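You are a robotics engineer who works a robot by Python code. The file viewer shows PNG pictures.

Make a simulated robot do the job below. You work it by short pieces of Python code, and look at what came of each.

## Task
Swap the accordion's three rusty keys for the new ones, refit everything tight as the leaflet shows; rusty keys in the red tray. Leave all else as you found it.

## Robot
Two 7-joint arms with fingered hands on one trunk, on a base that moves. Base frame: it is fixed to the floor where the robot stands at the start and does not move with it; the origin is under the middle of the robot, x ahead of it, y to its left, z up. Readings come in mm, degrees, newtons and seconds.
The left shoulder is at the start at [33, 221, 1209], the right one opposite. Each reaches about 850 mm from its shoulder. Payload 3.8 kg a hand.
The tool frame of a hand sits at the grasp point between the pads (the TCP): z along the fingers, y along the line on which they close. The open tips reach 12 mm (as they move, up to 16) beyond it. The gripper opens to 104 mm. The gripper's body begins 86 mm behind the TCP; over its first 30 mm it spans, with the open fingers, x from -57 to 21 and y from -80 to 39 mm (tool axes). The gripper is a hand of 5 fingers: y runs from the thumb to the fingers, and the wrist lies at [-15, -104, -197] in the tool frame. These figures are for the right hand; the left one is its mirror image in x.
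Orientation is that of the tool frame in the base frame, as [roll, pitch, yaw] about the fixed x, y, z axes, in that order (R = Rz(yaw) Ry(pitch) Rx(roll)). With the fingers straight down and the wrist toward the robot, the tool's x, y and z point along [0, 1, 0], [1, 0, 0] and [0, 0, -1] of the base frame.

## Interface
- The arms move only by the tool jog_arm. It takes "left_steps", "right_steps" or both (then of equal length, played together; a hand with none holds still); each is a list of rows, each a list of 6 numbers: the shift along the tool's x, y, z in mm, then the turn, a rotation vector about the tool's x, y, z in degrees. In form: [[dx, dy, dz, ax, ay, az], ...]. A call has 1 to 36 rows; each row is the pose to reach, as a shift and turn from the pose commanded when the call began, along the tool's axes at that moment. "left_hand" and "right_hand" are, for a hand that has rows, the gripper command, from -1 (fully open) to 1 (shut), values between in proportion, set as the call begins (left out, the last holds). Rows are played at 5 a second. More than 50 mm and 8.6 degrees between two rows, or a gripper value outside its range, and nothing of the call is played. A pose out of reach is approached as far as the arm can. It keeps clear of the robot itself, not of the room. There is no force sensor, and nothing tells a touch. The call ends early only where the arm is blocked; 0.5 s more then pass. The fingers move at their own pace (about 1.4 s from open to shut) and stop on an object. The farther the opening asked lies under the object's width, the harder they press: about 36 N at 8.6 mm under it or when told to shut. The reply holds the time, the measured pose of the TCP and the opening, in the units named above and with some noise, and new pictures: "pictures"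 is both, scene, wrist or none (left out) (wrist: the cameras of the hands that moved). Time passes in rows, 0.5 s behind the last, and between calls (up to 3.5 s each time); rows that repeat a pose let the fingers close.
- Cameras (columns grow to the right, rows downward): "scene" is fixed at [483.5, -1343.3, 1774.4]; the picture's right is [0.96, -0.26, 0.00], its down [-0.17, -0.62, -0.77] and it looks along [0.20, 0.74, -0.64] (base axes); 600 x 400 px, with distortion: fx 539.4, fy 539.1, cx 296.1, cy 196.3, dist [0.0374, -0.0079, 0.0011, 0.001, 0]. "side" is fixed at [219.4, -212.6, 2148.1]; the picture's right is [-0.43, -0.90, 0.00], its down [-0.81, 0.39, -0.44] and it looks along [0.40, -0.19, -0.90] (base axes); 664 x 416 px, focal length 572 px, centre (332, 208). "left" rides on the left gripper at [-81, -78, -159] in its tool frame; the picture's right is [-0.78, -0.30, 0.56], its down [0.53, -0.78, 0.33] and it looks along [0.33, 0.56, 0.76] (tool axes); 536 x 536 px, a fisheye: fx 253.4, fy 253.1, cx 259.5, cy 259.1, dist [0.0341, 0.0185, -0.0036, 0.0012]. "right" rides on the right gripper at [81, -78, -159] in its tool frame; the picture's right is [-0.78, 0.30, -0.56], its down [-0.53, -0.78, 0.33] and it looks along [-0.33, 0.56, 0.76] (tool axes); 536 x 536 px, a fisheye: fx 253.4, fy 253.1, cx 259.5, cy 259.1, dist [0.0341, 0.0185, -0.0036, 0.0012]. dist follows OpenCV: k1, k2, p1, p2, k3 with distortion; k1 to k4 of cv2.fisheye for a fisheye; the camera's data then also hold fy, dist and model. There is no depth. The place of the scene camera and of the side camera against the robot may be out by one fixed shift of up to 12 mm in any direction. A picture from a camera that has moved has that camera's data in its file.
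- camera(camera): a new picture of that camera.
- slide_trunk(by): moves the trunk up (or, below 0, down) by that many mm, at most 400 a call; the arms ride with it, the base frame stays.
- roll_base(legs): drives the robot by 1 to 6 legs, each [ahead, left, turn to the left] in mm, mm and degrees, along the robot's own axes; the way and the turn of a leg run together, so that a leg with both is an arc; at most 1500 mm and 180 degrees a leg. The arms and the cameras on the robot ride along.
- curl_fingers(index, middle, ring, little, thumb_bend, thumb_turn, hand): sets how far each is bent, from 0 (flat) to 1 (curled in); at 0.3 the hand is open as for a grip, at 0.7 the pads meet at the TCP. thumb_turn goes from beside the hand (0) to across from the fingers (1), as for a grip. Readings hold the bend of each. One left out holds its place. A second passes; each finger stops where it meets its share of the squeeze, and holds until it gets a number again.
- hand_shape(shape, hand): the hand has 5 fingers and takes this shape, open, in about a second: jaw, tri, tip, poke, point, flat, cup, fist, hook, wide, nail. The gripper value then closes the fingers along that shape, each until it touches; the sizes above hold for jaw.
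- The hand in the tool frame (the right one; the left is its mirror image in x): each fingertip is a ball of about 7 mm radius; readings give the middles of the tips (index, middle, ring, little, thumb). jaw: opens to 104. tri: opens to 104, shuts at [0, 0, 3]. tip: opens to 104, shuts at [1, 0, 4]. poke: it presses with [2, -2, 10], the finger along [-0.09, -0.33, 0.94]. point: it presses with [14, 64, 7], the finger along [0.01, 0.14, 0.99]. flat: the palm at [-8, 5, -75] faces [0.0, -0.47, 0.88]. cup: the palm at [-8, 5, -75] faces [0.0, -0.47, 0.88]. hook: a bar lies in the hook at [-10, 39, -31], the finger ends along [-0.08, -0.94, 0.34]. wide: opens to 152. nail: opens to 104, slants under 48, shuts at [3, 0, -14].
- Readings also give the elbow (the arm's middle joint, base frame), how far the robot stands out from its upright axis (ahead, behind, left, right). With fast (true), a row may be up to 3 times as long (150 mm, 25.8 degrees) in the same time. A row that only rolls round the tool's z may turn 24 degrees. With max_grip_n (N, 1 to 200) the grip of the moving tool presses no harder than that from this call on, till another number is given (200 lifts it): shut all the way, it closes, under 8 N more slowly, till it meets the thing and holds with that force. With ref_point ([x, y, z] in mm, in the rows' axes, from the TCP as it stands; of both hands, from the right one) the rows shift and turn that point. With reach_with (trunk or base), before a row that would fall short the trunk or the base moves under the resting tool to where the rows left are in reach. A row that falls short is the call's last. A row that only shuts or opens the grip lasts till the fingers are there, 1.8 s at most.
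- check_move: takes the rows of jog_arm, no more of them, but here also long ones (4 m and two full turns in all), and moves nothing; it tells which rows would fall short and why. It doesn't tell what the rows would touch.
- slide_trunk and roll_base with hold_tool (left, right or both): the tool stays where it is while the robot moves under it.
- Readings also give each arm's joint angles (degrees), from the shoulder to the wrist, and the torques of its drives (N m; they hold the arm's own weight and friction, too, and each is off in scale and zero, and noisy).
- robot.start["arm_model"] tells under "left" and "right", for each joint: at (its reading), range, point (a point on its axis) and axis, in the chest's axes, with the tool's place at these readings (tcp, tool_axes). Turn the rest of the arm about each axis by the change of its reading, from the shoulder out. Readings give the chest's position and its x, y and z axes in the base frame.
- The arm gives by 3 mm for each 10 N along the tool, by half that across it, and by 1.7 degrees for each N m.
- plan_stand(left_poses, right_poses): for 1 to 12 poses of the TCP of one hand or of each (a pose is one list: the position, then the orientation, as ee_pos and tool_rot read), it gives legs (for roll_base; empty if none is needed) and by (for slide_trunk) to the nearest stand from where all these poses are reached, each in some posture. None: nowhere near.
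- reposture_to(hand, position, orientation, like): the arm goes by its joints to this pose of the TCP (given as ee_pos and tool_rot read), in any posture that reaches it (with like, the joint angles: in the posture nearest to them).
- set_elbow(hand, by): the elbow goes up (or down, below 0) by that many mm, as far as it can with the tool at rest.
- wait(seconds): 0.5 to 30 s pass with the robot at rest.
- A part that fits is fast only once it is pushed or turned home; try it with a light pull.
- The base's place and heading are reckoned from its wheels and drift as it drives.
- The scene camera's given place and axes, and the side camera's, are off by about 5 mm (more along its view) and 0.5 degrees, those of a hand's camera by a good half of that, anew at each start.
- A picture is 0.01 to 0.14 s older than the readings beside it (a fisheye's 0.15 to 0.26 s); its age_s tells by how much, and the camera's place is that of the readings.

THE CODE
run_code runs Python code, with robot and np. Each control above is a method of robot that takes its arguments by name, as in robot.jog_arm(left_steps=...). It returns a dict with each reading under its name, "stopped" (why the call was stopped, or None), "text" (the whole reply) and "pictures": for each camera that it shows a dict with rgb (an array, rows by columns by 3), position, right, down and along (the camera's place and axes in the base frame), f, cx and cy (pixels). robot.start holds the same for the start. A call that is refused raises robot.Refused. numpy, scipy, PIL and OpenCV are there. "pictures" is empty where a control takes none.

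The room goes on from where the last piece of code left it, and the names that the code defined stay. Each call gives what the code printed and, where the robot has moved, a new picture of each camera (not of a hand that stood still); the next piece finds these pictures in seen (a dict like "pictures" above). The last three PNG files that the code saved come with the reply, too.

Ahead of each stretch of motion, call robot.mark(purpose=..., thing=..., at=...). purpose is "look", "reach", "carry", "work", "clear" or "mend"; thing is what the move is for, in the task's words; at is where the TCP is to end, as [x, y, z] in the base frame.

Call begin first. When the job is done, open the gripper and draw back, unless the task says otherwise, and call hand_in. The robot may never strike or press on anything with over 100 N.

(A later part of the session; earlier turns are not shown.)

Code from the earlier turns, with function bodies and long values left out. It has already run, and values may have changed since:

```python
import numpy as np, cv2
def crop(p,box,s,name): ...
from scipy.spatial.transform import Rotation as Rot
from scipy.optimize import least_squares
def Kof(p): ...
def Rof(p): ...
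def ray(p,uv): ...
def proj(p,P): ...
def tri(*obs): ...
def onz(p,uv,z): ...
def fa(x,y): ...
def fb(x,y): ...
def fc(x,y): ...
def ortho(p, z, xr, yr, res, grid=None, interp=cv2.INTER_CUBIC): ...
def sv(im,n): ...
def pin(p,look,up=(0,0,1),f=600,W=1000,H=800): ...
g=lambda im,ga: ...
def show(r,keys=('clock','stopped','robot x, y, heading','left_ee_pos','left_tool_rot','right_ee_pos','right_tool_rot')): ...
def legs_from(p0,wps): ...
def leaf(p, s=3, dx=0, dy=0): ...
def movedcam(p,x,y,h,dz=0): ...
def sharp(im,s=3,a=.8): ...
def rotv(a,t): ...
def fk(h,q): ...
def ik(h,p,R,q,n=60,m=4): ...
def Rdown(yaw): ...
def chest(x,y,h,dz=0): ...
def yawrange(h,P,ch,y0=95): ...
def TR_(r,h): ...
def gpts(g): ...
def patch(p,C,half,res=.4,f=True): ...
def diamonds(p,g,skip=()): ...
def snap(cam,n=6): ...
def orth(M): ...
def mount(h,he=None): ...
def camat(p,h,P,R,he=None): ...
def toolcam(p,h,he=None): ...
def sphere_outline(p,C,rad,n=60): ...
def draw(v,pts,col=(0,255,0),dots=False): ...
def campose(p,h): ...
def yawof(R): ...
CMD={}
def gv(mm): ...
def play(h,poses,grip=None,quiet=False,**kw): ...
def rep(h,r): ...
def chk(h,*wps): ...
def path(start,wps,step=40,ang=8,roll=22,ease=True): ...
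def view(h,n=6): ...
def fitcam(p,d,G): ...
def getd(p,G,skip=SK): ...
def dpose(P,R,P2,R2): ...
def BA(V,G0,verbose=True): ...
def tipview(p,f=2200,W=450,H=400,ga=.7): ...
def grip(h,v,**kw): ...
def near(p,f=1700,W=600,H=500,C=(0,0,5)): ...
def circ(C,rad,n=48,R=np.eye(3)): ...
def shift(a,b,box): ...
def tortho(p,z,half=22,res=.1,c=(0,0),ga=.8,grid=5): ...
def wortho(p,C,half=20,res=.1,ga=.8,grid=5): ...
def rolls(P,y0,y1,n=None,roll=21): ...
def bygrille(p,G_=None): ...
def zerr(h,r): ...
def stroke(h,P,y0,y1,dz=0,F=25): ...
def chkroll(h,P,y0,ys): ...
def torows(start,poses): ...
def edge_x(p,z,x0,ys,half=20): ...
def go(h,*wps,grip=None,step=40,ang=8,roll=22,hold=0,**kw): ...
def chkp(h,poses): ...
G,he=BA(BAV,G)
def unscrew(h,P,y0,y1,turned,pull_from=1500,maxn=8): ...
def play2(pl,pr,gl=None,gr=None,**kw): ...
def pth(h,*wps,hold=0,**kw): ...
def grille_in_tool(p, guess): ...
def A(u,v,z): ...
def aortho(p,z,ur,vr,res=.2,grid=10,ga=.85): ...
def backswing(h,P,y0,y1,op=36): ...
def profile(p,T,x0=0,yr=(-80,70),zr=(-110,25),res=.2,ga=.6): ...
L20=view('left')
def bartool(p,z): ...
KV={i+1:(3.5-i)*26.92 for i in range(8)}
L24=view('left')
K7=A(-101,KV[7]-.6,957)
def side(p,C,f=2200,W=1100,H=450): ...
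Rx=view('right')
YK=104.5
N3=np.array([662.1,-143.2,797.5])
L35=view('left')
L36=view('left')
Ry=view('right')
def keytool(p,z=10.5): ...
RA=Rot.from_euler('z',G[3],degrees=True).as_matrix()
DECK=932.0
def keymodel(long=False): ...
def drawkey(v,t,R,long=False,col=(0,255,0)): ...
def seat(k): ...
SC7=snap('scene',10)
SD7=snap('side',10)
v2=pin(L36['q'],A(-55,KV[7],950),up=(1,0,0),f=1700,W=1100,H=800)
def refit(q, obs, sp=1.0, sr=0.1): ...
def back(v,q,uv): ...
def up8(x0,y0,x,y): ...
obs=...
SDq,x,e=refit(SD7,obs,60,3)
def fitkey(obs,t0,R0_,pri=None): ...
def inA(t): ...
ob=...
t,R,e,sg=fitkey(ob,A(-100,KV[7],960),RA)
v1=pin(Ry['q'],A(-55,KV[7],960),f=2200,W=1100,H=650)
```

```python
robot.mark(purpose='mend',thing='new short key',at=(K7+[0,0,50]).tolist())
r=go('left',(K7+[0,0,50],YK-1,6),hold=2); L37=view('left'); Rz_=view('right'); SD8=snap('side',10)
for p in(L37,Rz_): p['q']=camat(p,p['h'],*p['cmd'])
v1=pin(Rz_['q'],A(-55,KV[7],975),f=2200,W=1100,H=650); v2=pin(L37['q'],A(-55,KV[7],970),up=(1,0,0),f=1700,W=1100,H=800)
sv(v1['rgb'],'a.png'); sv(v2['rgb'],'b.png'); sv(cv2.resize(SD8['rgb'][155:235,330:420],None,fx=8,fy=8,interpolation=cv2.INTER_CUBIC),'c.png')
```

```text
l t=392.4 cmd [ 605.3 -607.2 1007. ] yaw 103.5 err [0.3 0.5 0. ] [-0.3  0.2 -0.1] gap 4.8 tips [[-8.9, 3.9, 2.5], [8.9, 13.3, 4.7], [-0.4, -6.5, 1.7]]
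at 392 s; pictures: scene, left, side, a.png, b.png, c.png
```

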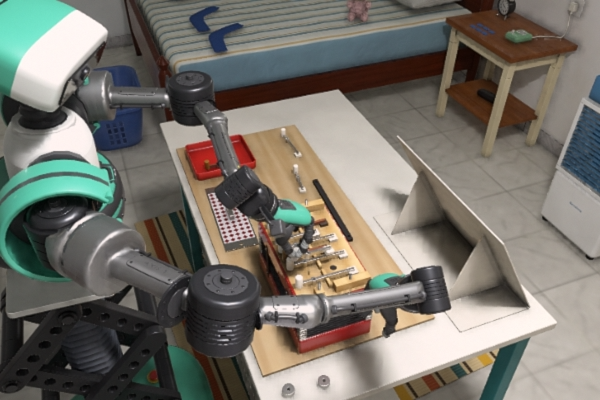

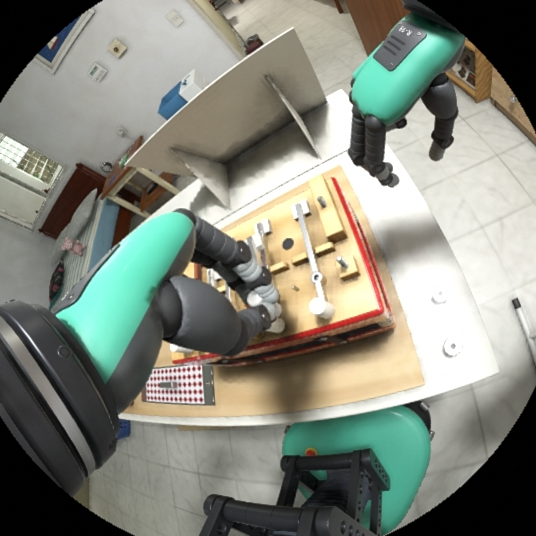

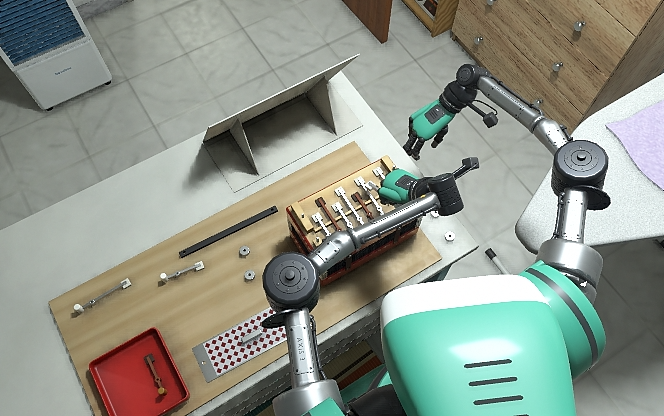

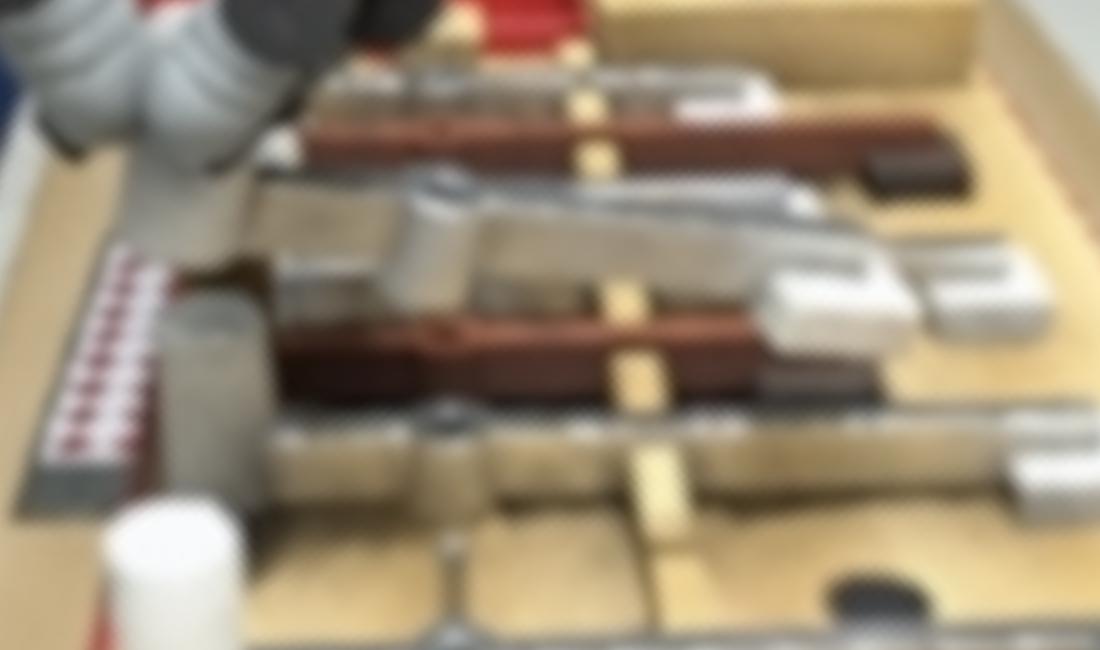

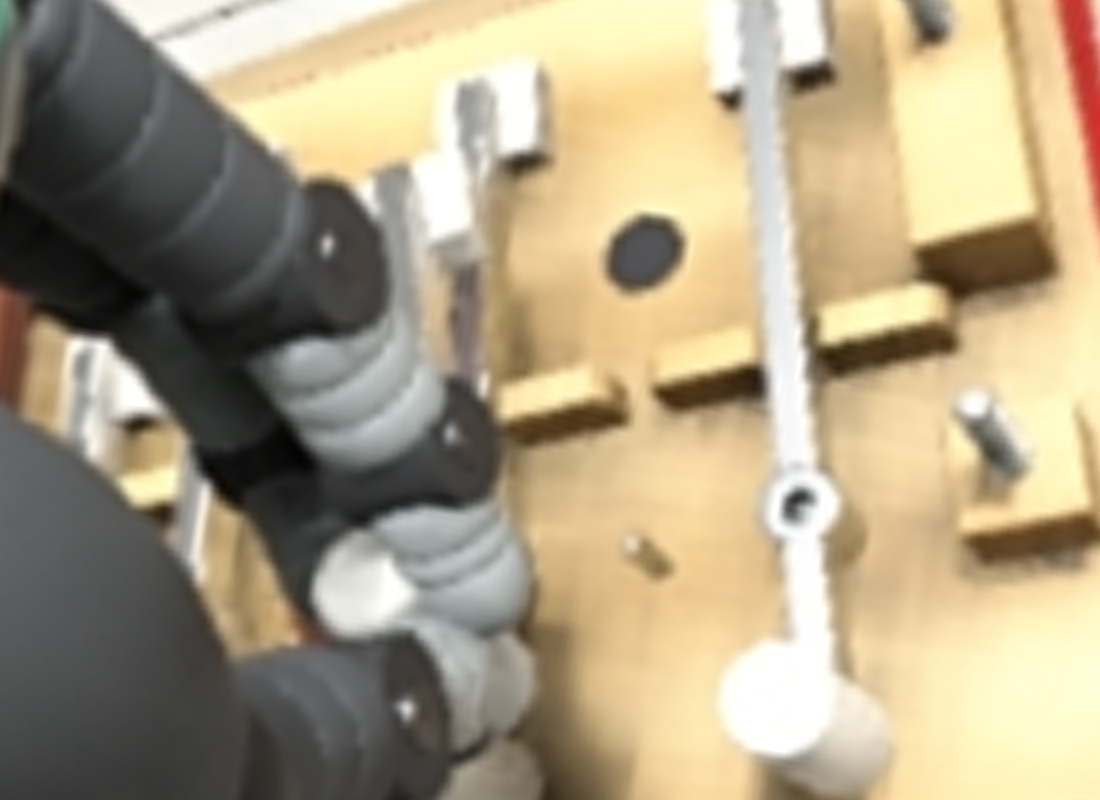

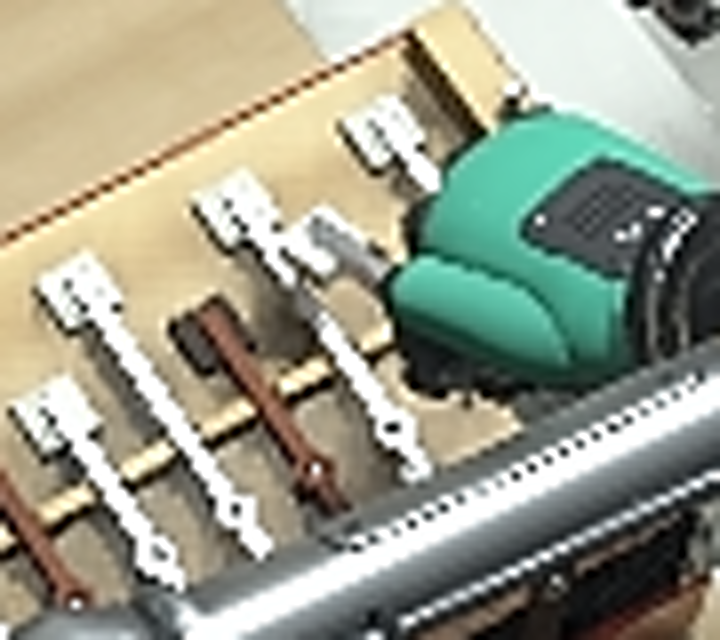

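```python
def blob(p,C,rad,kind='bright',it=4,res=.15):
    # centre of a level disc near C, returned as a pixel
    C=np.array(C,float)
    for _ in range(it):
        im,X,Y=patch(p,C,rad+3,res); im=im.mean(2); rr=np.hypot(X,Y)
        if kind=='dark':
            bg=np.median(im[(rr>rad+.8)&(rr<rad+2.5)]); w=np.clip(bg-im-.15*(bg-im.min()),0,None)*(rr<rad+1.2)
            d=np.array([(w*X).sum(),(w*Y).sum()])/w.sum()
        else:
            gx=-np.gradient(im,res,axis=0);gy=-np.gradient(im,res,axis=1); gr=-(gx*X+gy*Y)/np.maximum(rr,1e-6)
            pts=[];ang=np.arctan2(Y,X)
            for a in np.arange(-np.pi,np.pi,np.pi/12):
                m=(np.abs(np.angle(np.exp(1j*(ang-a))))<.13)&(np.abs(rr-rad)<2.2); w=np.abs(gr[m]); w2=np.clip(w-.6*w.max(),0,None)
                r_=(w2*rr[m]).sum()/max(w2.sum(),1e-9); pts.append((r_*np.cos(a),r_*np.sin(a),w.max()))
            pts=np.array(pts); W=np.sqrt(np.minimum(pts[:,2]/np.percentile(pts[:,2],75),1))
            s=least_squares(lambda c:np.r_[W*(np.hypot(pts[:,0]-c[0],pts[:,1]-c[1])-c[2]),(c[2]-rad)*2],[0,0,rad],loss='cauchy',f_scale=.25); d=s.x[:2]
        C[:2]+=d
    return proj(p,C)[0],C
def zoom(p,C,up=(0,0,1),f=4400,W=700,H=500,ga=.9):
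    v=pin(p,C,up=up,f=f,W=W,H=H); v['rgb']=np.ascontiguousarray(g(v['rgb'],ga)); return v
Rx['q']=camat(Rx,'right',*Rx['cmd'])
o=[]
for p,up in((Rx,(0,0,1)),(L37,(1,0,0))):
    row=[]
    for C in(A(-75,KV[7]-8,946),A(12,KV[6]-5,942)):
        v=zoom(p['q'],C,up,f=3600)
        for k in(6,8): drawkey(v,*seat(k),long=True)
        draw(v,np.array([A(-68,KV[7],932),A(-68,KV[7],945)]),(255,0,0)); draw(v,circ(A(-12.5,KV[7],932),6),(255,0,0)); row.append(v['rgb'])
    o.append(np.hstack(row))
sv(np.vstack(o),'a.png')
for nm,p in(('L37',L37),('L36',L36),('L24',L24),('L20',L20),('Rx',Rx)):
    print(nm,inA(blob(p['q'],A(-100,KV[8],964),7)[1]),inA(blob(p['q'],A(-68,KV[8],946.5),2.4,'dark')[1]),inA(blob(p['q'],A(-12,KV[7],932),6,'dark')[1]),KV[8],KV[7])
```

```text
L37 [-100.13  -95.04  964.  ] [-67.74 -94.13 946.5 ] [-11.2  -66.73 932.  ] -94.22 -67.30000000000001
L36 [-100.06  -95.64  964.  ] [-67.63 -95.12 946.5 ] [-11.26 -67.54 932.  ] -94.22 -67.30000000000001
L24 [-99.68 -95.61 964.  ] [-67.16 -94.97 946.5 ] [-16.24 -71.51 932.  ] -94.22 -67.30000000000001
L20 [-99.26 -94.88 964.  ] [-67.37 -94.75 946.5 ] [-14.12 -60.29 932.  ] -94.22 -67.30000000000001
Rx [-99.56 -95.89 964.  ] [-69.32 -96.39 946.5 ] [-11.43 -66.74 932.  ] -94.22 -67.30000000000001
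at 392 s; pictures: a.png
```

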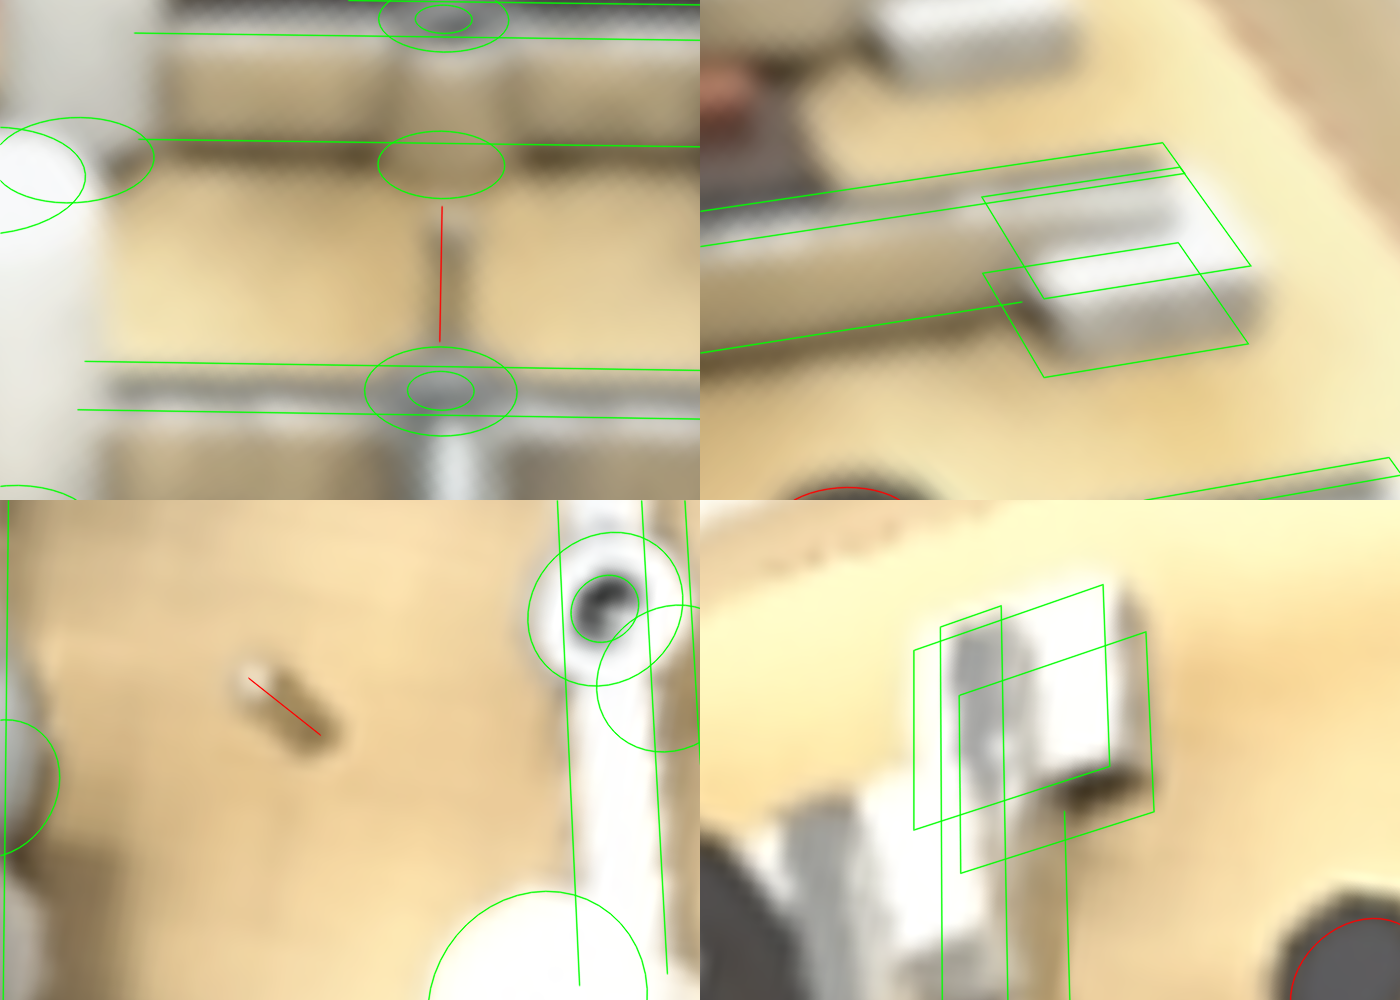

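```python
DECK=933.0
def keymodel(long=False):
    c=120. if long else 88.; e=c+4.5; w=9.3; L=[]
    L.append(circ((0,0,31),7)); L.append(circ((0,0,0),7)); L.append(circ((32,0,13.2),5.5)); L.append(circ((32,0,13.2),2.4)); L.append(circ((32,0,0),5.5))
    L.append(np.array([[6,3,13.2],[e,3,13.2],[e,-3,13.2],[6,-3,13.2]])); L.append(np.array([[6,-3,3],[c-w,-3,3]]))
    for z in(0,6.3): L.append(np.array([[c-w,-w,z],[c+w,-w,z],[c+w,w,z],[c-w,w,z],[c-w,-w,z]]))
    return L
v1=pin(Rz_['q'],A(-55,KV[7],975),f=2200,W=1100,H=650); v2=pin(L37['q'],A(-55,KV[7],970),up=(1,0,0),f=1700,W=1100,H=800)
ob=[(v1,(32,0,13.2),(447,183),4),(v1,(78.7,-9.3,6.3),(772,305),6),(v1,(97.3,-9.3,6.3),(917,315),6),(v1,(32,-5.5,0),(422,316),8),(v1,(0,-7,0),(175,270),10),(v2,(0,0,31),(365,585),4),(v2,(92.5,0,13.2),(391,170),4),(v2,(78.7,-9.3,6.3),(472,232),5),(v2,(97.3,-9.3,6.3),(462,148),6)]
t,R,e,sg=fitkey(ob,A(-100,KV[7],980),RA)
def krep(t,R,k): print('origin',inA(t),'rpy',Rot.from_matrix(RA.T@R).as_euler('xyz',degrees=True),'hole-pin',inA(R@np.array([32,0,0])+t)-[-68,KV[k],944],'pad',inA(R@np.array([88,0,0])+t)-[0,KV[k],DECK])
krep(t,R,7);print(e,sg)
drawkey(v1,t,R);drawkey(v2,t,R); sv(v1['rgb'],'a.png'); sv(v2['rgb'],'b.png')
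```

```text
origin [-102.04  -61.21  982.73] rpy [ 9.44 12.67 12.45] hole-pin [-3.55 12.82 31.72] pad [-18.2   24.6   30.44]
[-2.49  1.59  2.18  0.28 -0.77  0.39 -0.03 -1.74 -0.8   1.89 -0.79 -1.28 -0.25 -1.83 -0.55  0.13 -0.29  1.15] [0.3  1.9  0.64 2.94 0.39 1.13]
at 392 s; pictures: a.png, b.png
```

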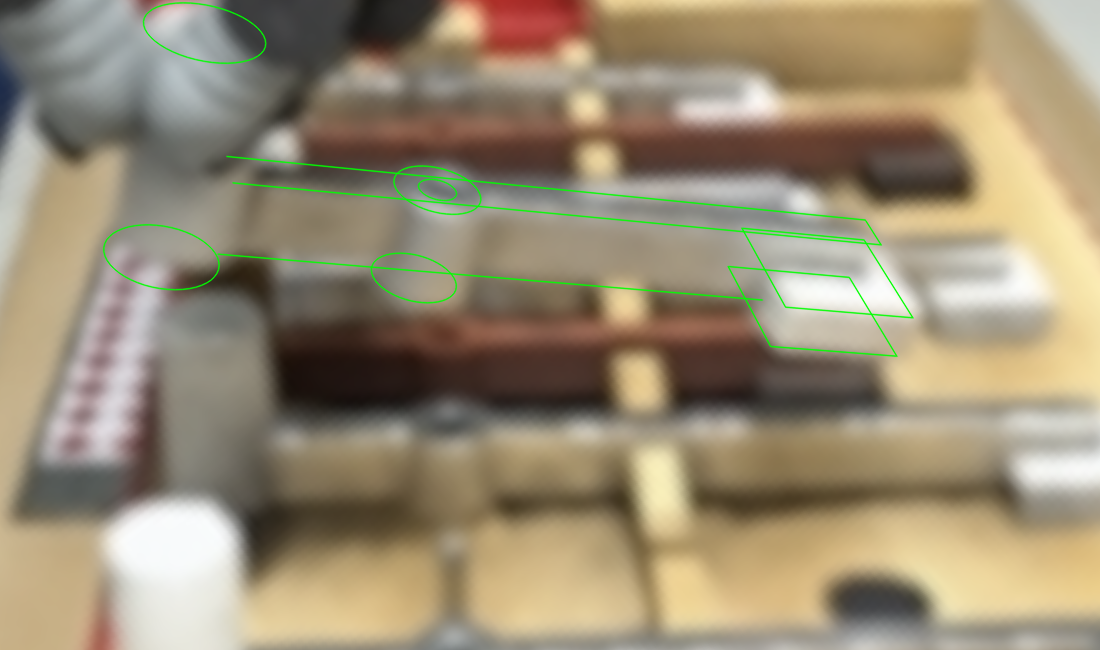

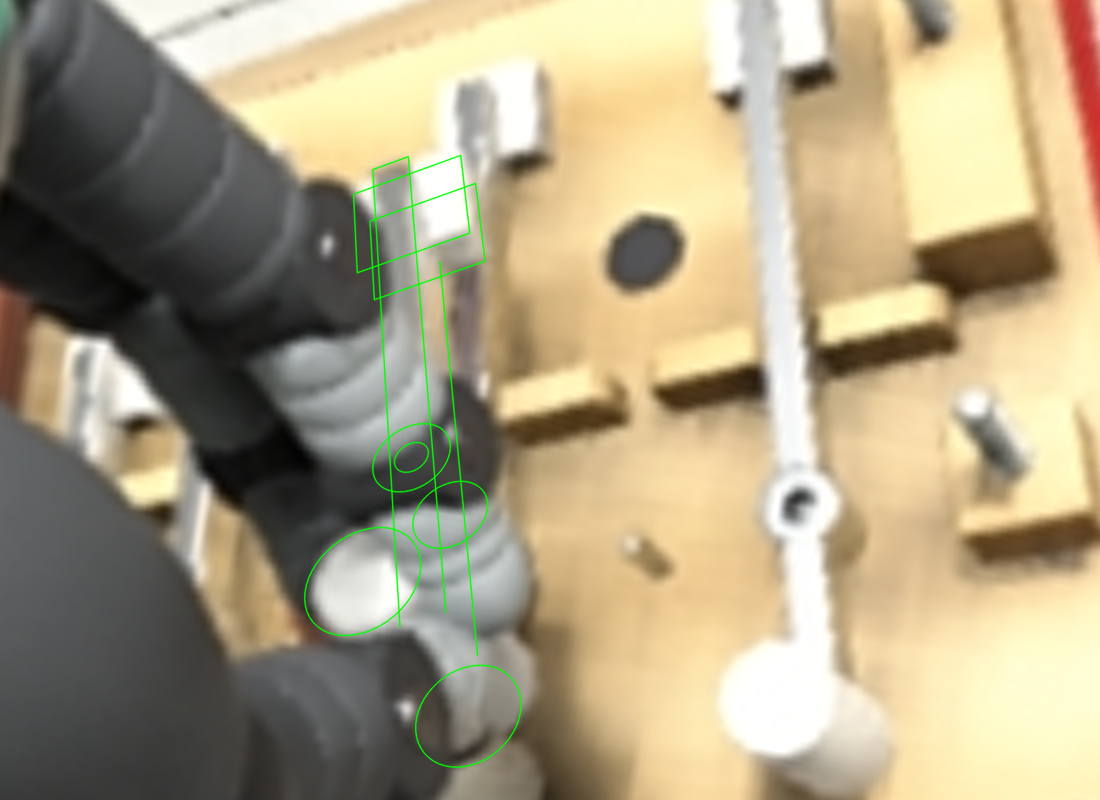

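```python
def rq(p):
    q=camat(p,'right',*p['cmd']); q['position']=q['position']+RA@[-.55,0,.2]; return q
v1=pin(Rz_['q'],A(-55,KV[7],975),f=2200,W=1100,H=650); v1['position']=v1['position']+RA@[-.55,0,.2]
ob=[(v1,)+o[1:] if o[0]['f']==2200 else o for o in ob]+[(v2,(0,0,0),(486,688),5)]
t,R,e,sg=fitkey(ob,A(-100,KV[7],980),RA); krep(t,R,7);print(e,sg)
def aim(t,R,k,dz,du=0,dv=0,rpy=(0,0,0),T=None):
    # hand pose that puts the hole's lower mouth dz over the pin top with the key at rpy
    Pc,Rc=T or CMD['left']; Rk=RA@Rot.from_euler('xyz',rpy,degrees=True).as_matrix(); D=Rk@R.T
    hole=R@np.array([32,0,0])+t; tgt=A(-68+du,KV[k]+dv,944+dz)
    return tgt+D@(Pc-hole),D@Rc
Pn,Rn_=aim(t,R,7,8,rpy=(0,2,0)); Pm,Rm_=aim(t,R,7,26,rpy=(0,2,0)); print(Pn,Rot.from_matrix(Rn_).as_euler('xyz',degrees=True))
chkp('left',[(Pm,Rm_),(Pn,Rn_)])
robot.mark(purpose='carry',thing='new short key',at=Pn.tolist())
r=go('left',(Pm,Rm_,10),(Pn,Rn_,6),ang=4,hold=2); L38=view('left'); R38=view('right')
def kviews(L,R_,k,z=960):
    return pin(rq(R_),A(-52,KV[k],z),f=2600,W=1300,H=600),pin(camat(L,'left',*L['cmd']),A(-55,KV[k],z),up=(1,0,0),f=2000,W=900,H=900)
v1,v2=kviews(L38,R38,7); sv(v1['rgb'],'a.png'); sv(v2['rgb'],'b.png')
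```

```text
origin [-101.96  -65.05  984.1 ] rpy [ 4.38 13.47 14.15] hole-pin [-3.79  9.86 32.65] pad [-18.98  23.17  30.6 ]
[-1.91  1.42  2.84 -0.18 -0.41 -0.06  0.55 -1.5  -0.4   1.97 -1.12 -2.67 -0.41 -0.83 -0.05 -0.64 -0.23  0.9   0.67  3.81] [0.28 0.76 0.58 1.36 0.37 0.5 ]
[ 602.07 -607.92  975.77] [168.39   3.97  89.54]
every row is in reach
l t=394.7 cmd [ 602.1 -607.9  975.8] yaw 89.5 err [-0.3 -1.   0.3] [ 0.1  0.1 -0. ] gap 5.3 tips [[-7.8, 2.4, 2.5], [8.0, 14.0, 5.4], [0.3, -7.4, 1.3]]
at 395 s; pictures: scene, left, side, a.png, b.png
```

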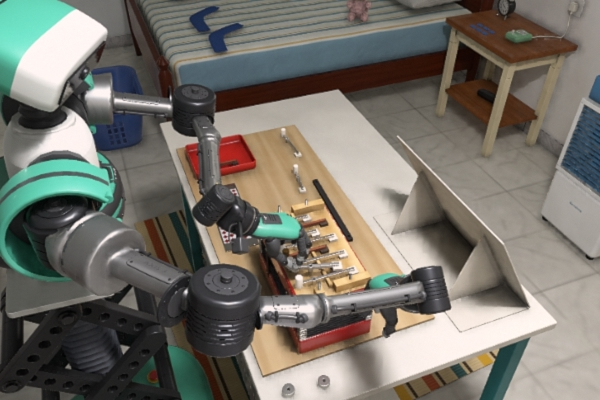

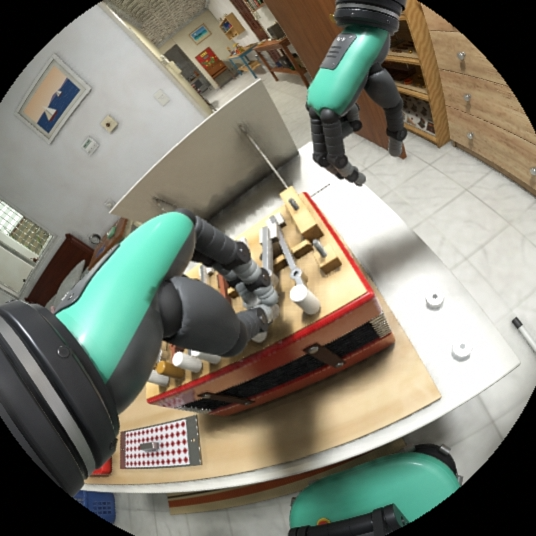

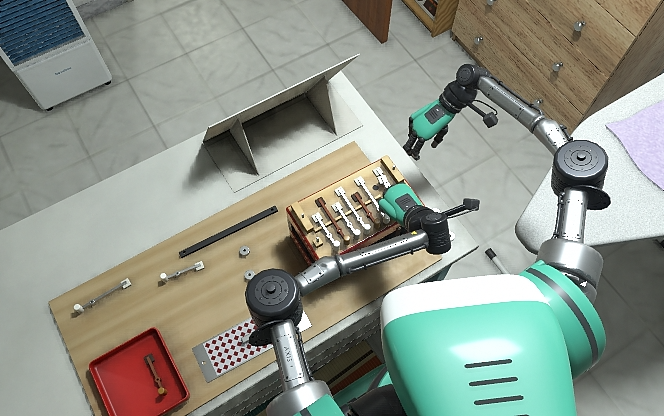

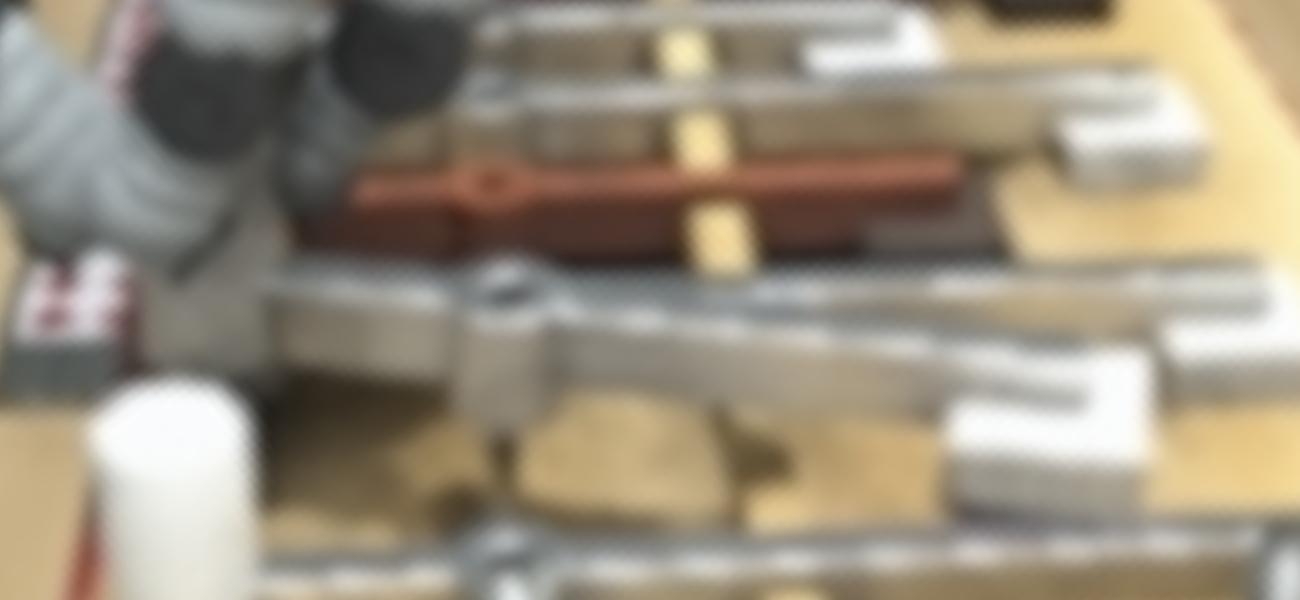

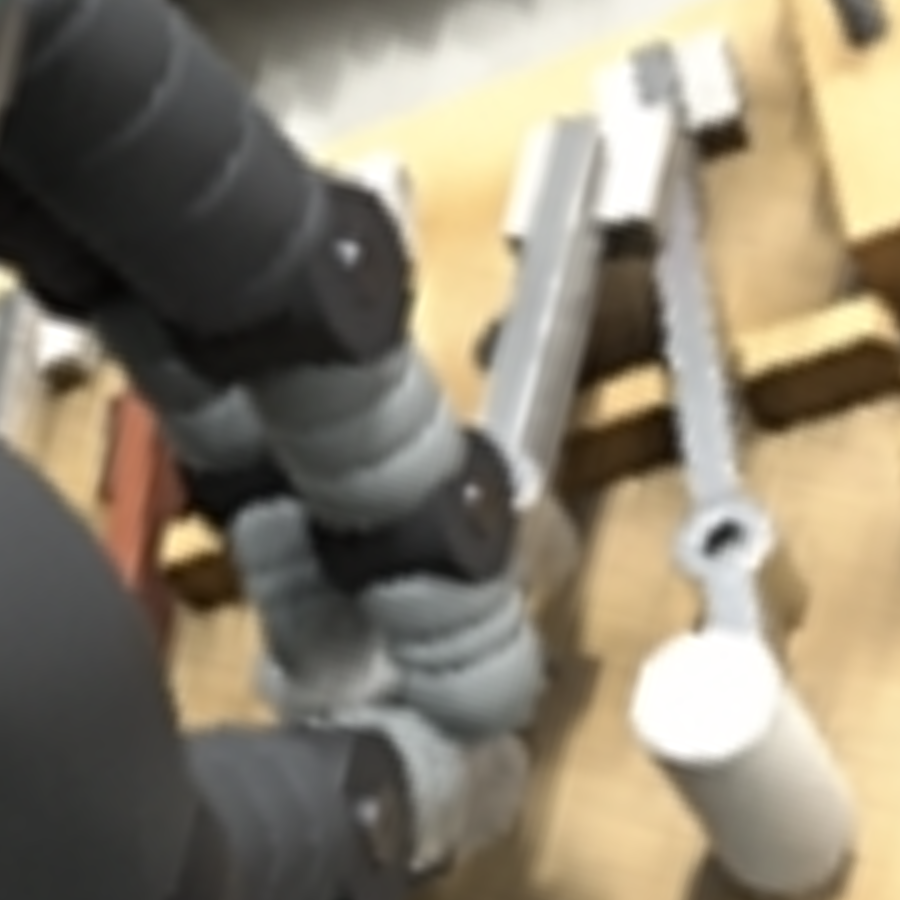

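```python
ob=[(v1,(32,0,13.2),(510,287),4),(v1,(78.7,-9.3,6.3),(948,458),6),(v1,(97.3,-9.3,6.3),(1150,460),6),(v1,(97.3,-9.3,0),(1143,514),8),(v1,(32,-5.5,0),(505,436),6),(v2,(92.5,0,13.2),(577,121),4),(v2,(78.7,-9.3,6.3),(642,216),5),(v2,(78.7,9.3,6.3),(505,236),5),(v2,(0,0,0),(470,790),7),(v2,(32,0,0),(535,545),6),(v2,(0,0,31),(328,668),8)]
t,R,e,sg=fitkey(ob,A(-100,KV[7],955),RA); krep(t,R,7);print(e,sg)
v1,v2=kviews(L38,R38,7)
for v in(v1,v2):
    drawkey(v,t,R); drawkey(v,*seat(8),long=True,col=(0,160,255)); draw(v,np.array([A(-68,KV[7],933),A(-68,KV[7],944)]),(255,0,0))
sv(v1['rgb'],'a.png'); sv(v2['rgb'],'b.png'); print(r['left_bend'])
```

```text
origin [-97.75 -64.72 951.4 ] rpy [ -1.25   0.39 -14.55] hole-pin [ 1.22 -5.46  7.19] pad [-12.57 -19.52  17.81]
[ 0.62  1.68  1.03 -2.25 -0.83  0.72 -0.56  0.52 -0.41 -0.98 -0.83 -1.89  0.44 -0.16  1.15  0.81  0.12  2.3  -1.22  2.2   0.37 -2.83] [0.31 0.64 0.61 1.54 0.52 0.5 ]
[0.72, 0.64, 1.0, 1.0, 0.68, 1.0]
at 395 s; pictures: a.png, b.png
```

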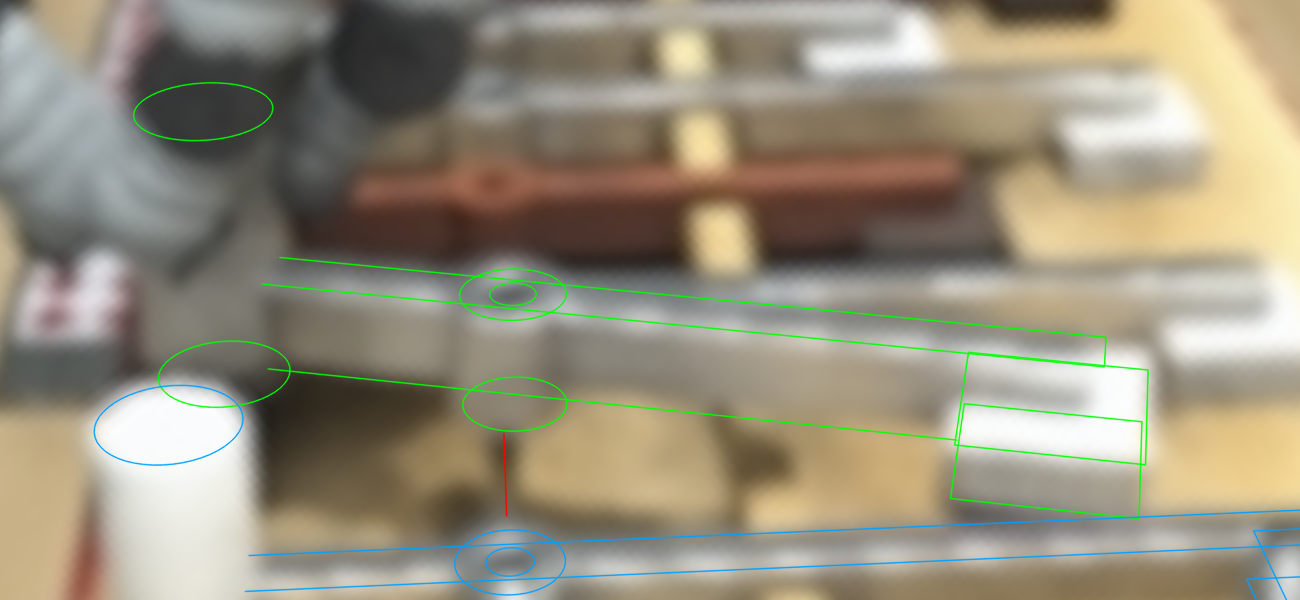

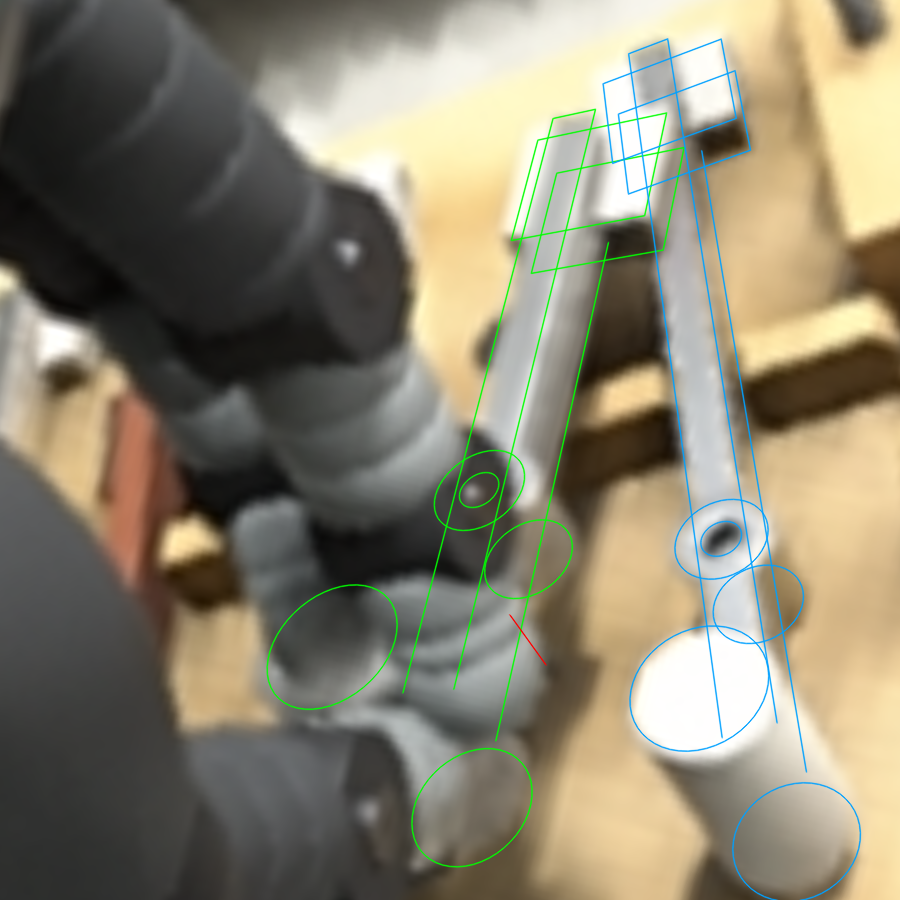

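```python
Pn,Rn_=aim(t,R,7,2.5,du=.3,dv=.5,rpy=(0,.5,0)); Pm,Rm_=aim(t,R,7,6,du=.3,dv=.5,rpy=(0,.5,-1))
def carryover(t,R,T0,T1):
    D=T1[1]@T0[1].T; return T1[0]+D@(t-T0[0]),D@R
T0=CMD['left']
r=go('left',(Pm,Rm_,10),(Pn,Rn_,6),ang=7,hold=1); L39=view('left'); R39=view('right')
tp,Rp_=carryover(t,R,T0,CMD['left'])
def kshow(L,R_,k,t=None,R=None,long=False,z=955):
    v1,v2=kviews(L,R_,k,z); raw=[v1['rgb'].copy(),v2['rgb'].copy()]
    for v in(v1,v2):
        if t is not None: drawkey(v,t,R,long)
        draw(v,np.array([A(-68,KV[k],933),A(-68,KV[k],944)]),(255,0,0))
    sv(np.vstack([raw[0],v1['rgb']]),'a.png'); sv(np.hstack([raw[1],v2['rgb']]),'b.png'); return v1,v2
v1,v2=kshow(L39,R39,7,tp,Rp_)
```

```text
l t=396.0 cmd [ 601.5 -612.1  971. ] yaw 104.1 err [0.6 0.3 0.1] [-0.1  0.1 -0.1] gap 5.3 tips [[-7.8, 2.4, 2.5], [8.0, 14.0, 5.4], [0.3, -7.4, 1.3]]
at 396 s; pictures: scene, left, side, a.png, b.png
```

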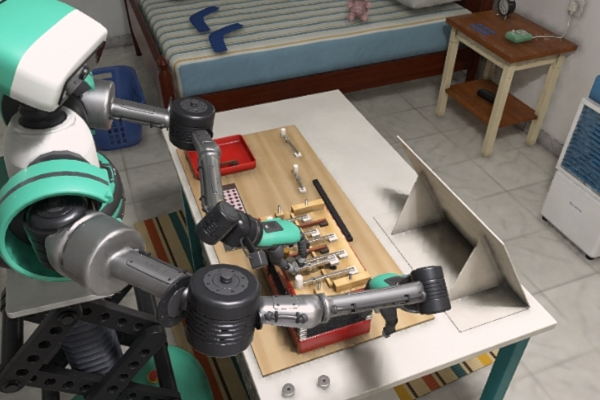

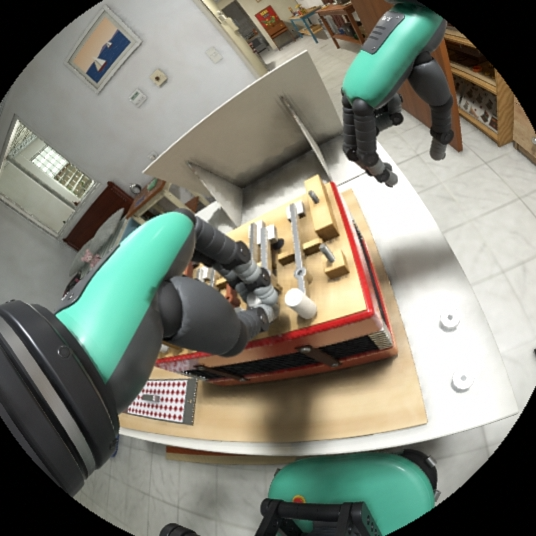

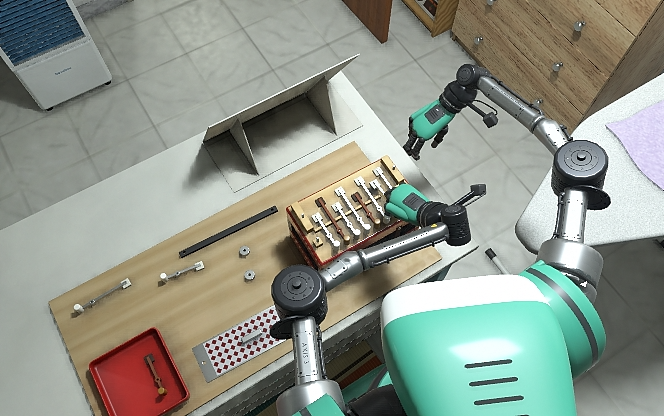

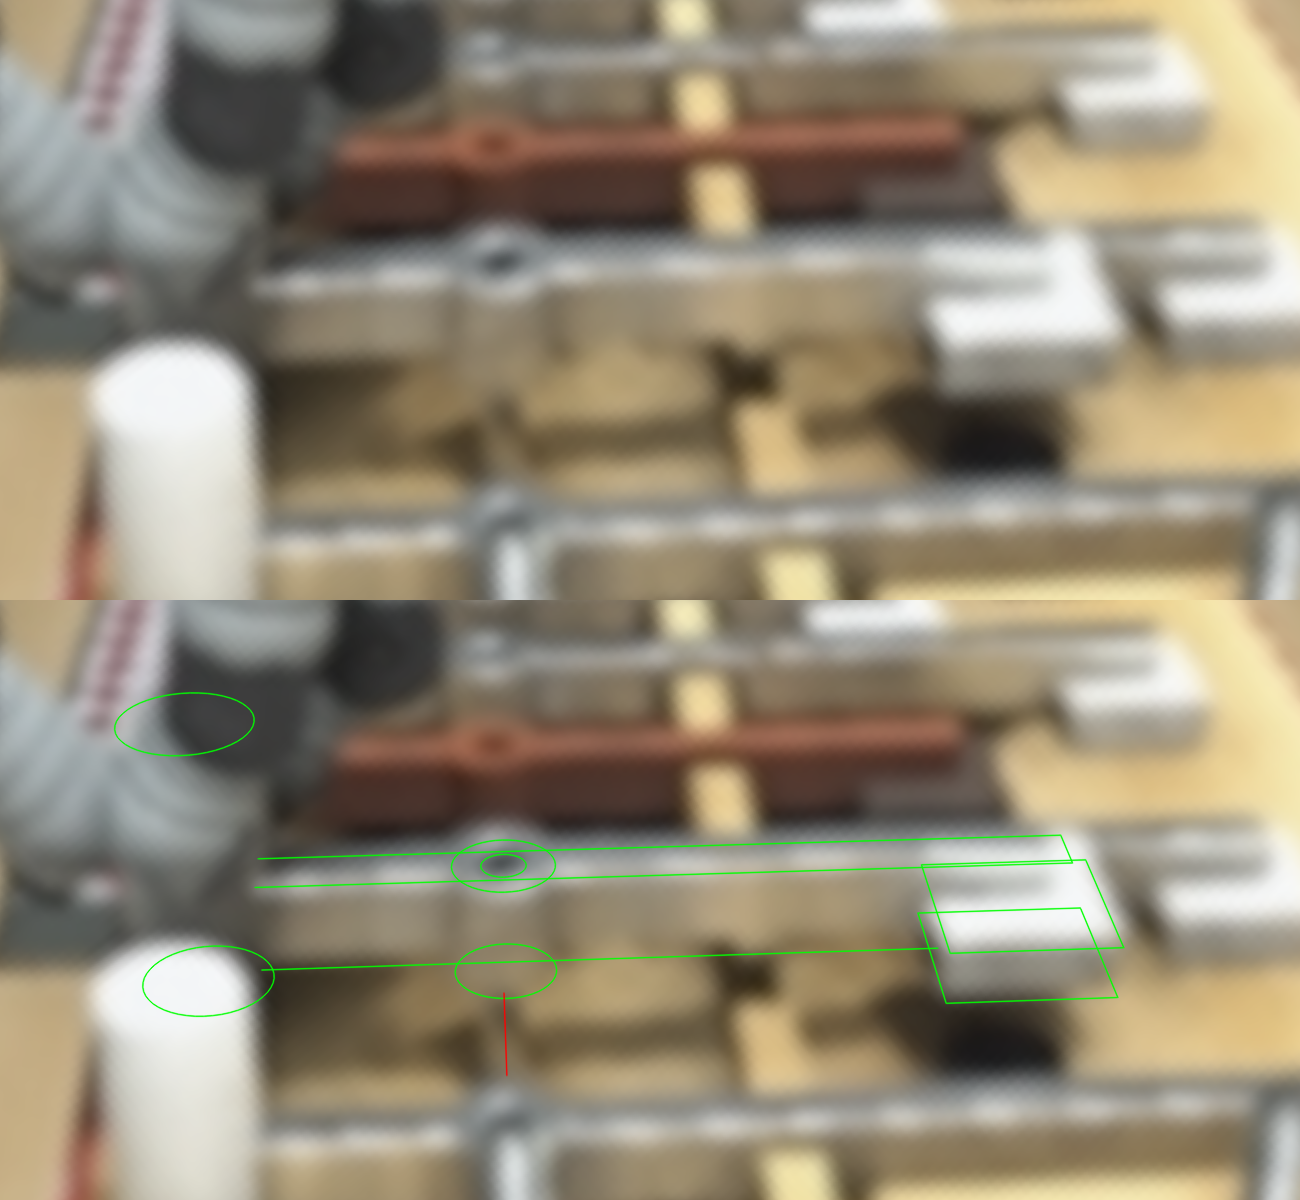

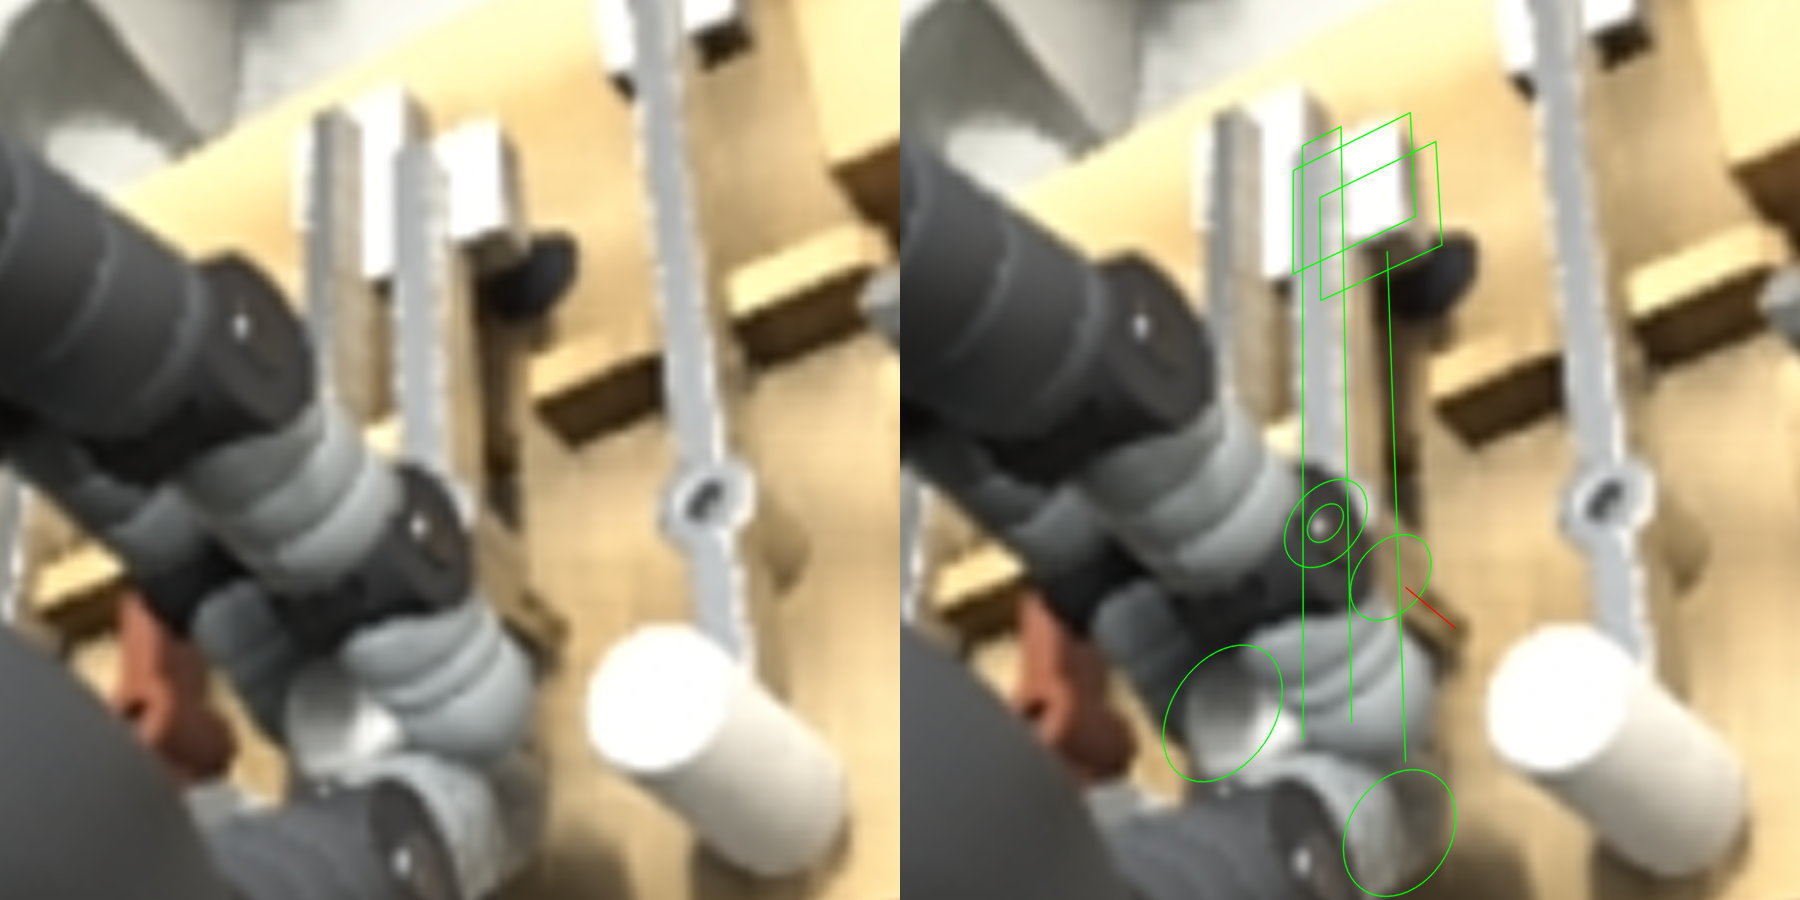

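```python
T0=CMD['left']; Pc,Rc=CMD['left']; Pc=Pc+RA@[0,-.4,0]
robot.mark(purpose='work',thing='new short key',at=(Pc+[0,0,-14]).tolist())
r=go('left',(Pc+[0,0,-8],Rc,2.7),hold=1); L40=view('left'); R40=view('right')
tp2,Rp2=carryover(tp,Rp_,T0,CMD['left']); print(zerr('left',r))
v1,v2=kshow(L40,R40,7,tp2,Rp2)
```

```text
l t=397.3 cmd [ 601.5 -612.5  963. ] yaw 104.1 err [ 0.6 -1.1  1.3] [-0.  -0.2 -0.2] gap 6.1 tips [[-8.3, 3.7, 2.2], [9.7, 12.4, 4.2], [-1.5, -7.6, 1.9]]
[ 0.54 -0.21  0.38]
at 397 s; pictures: scene, left, side, a.png, b.png
```

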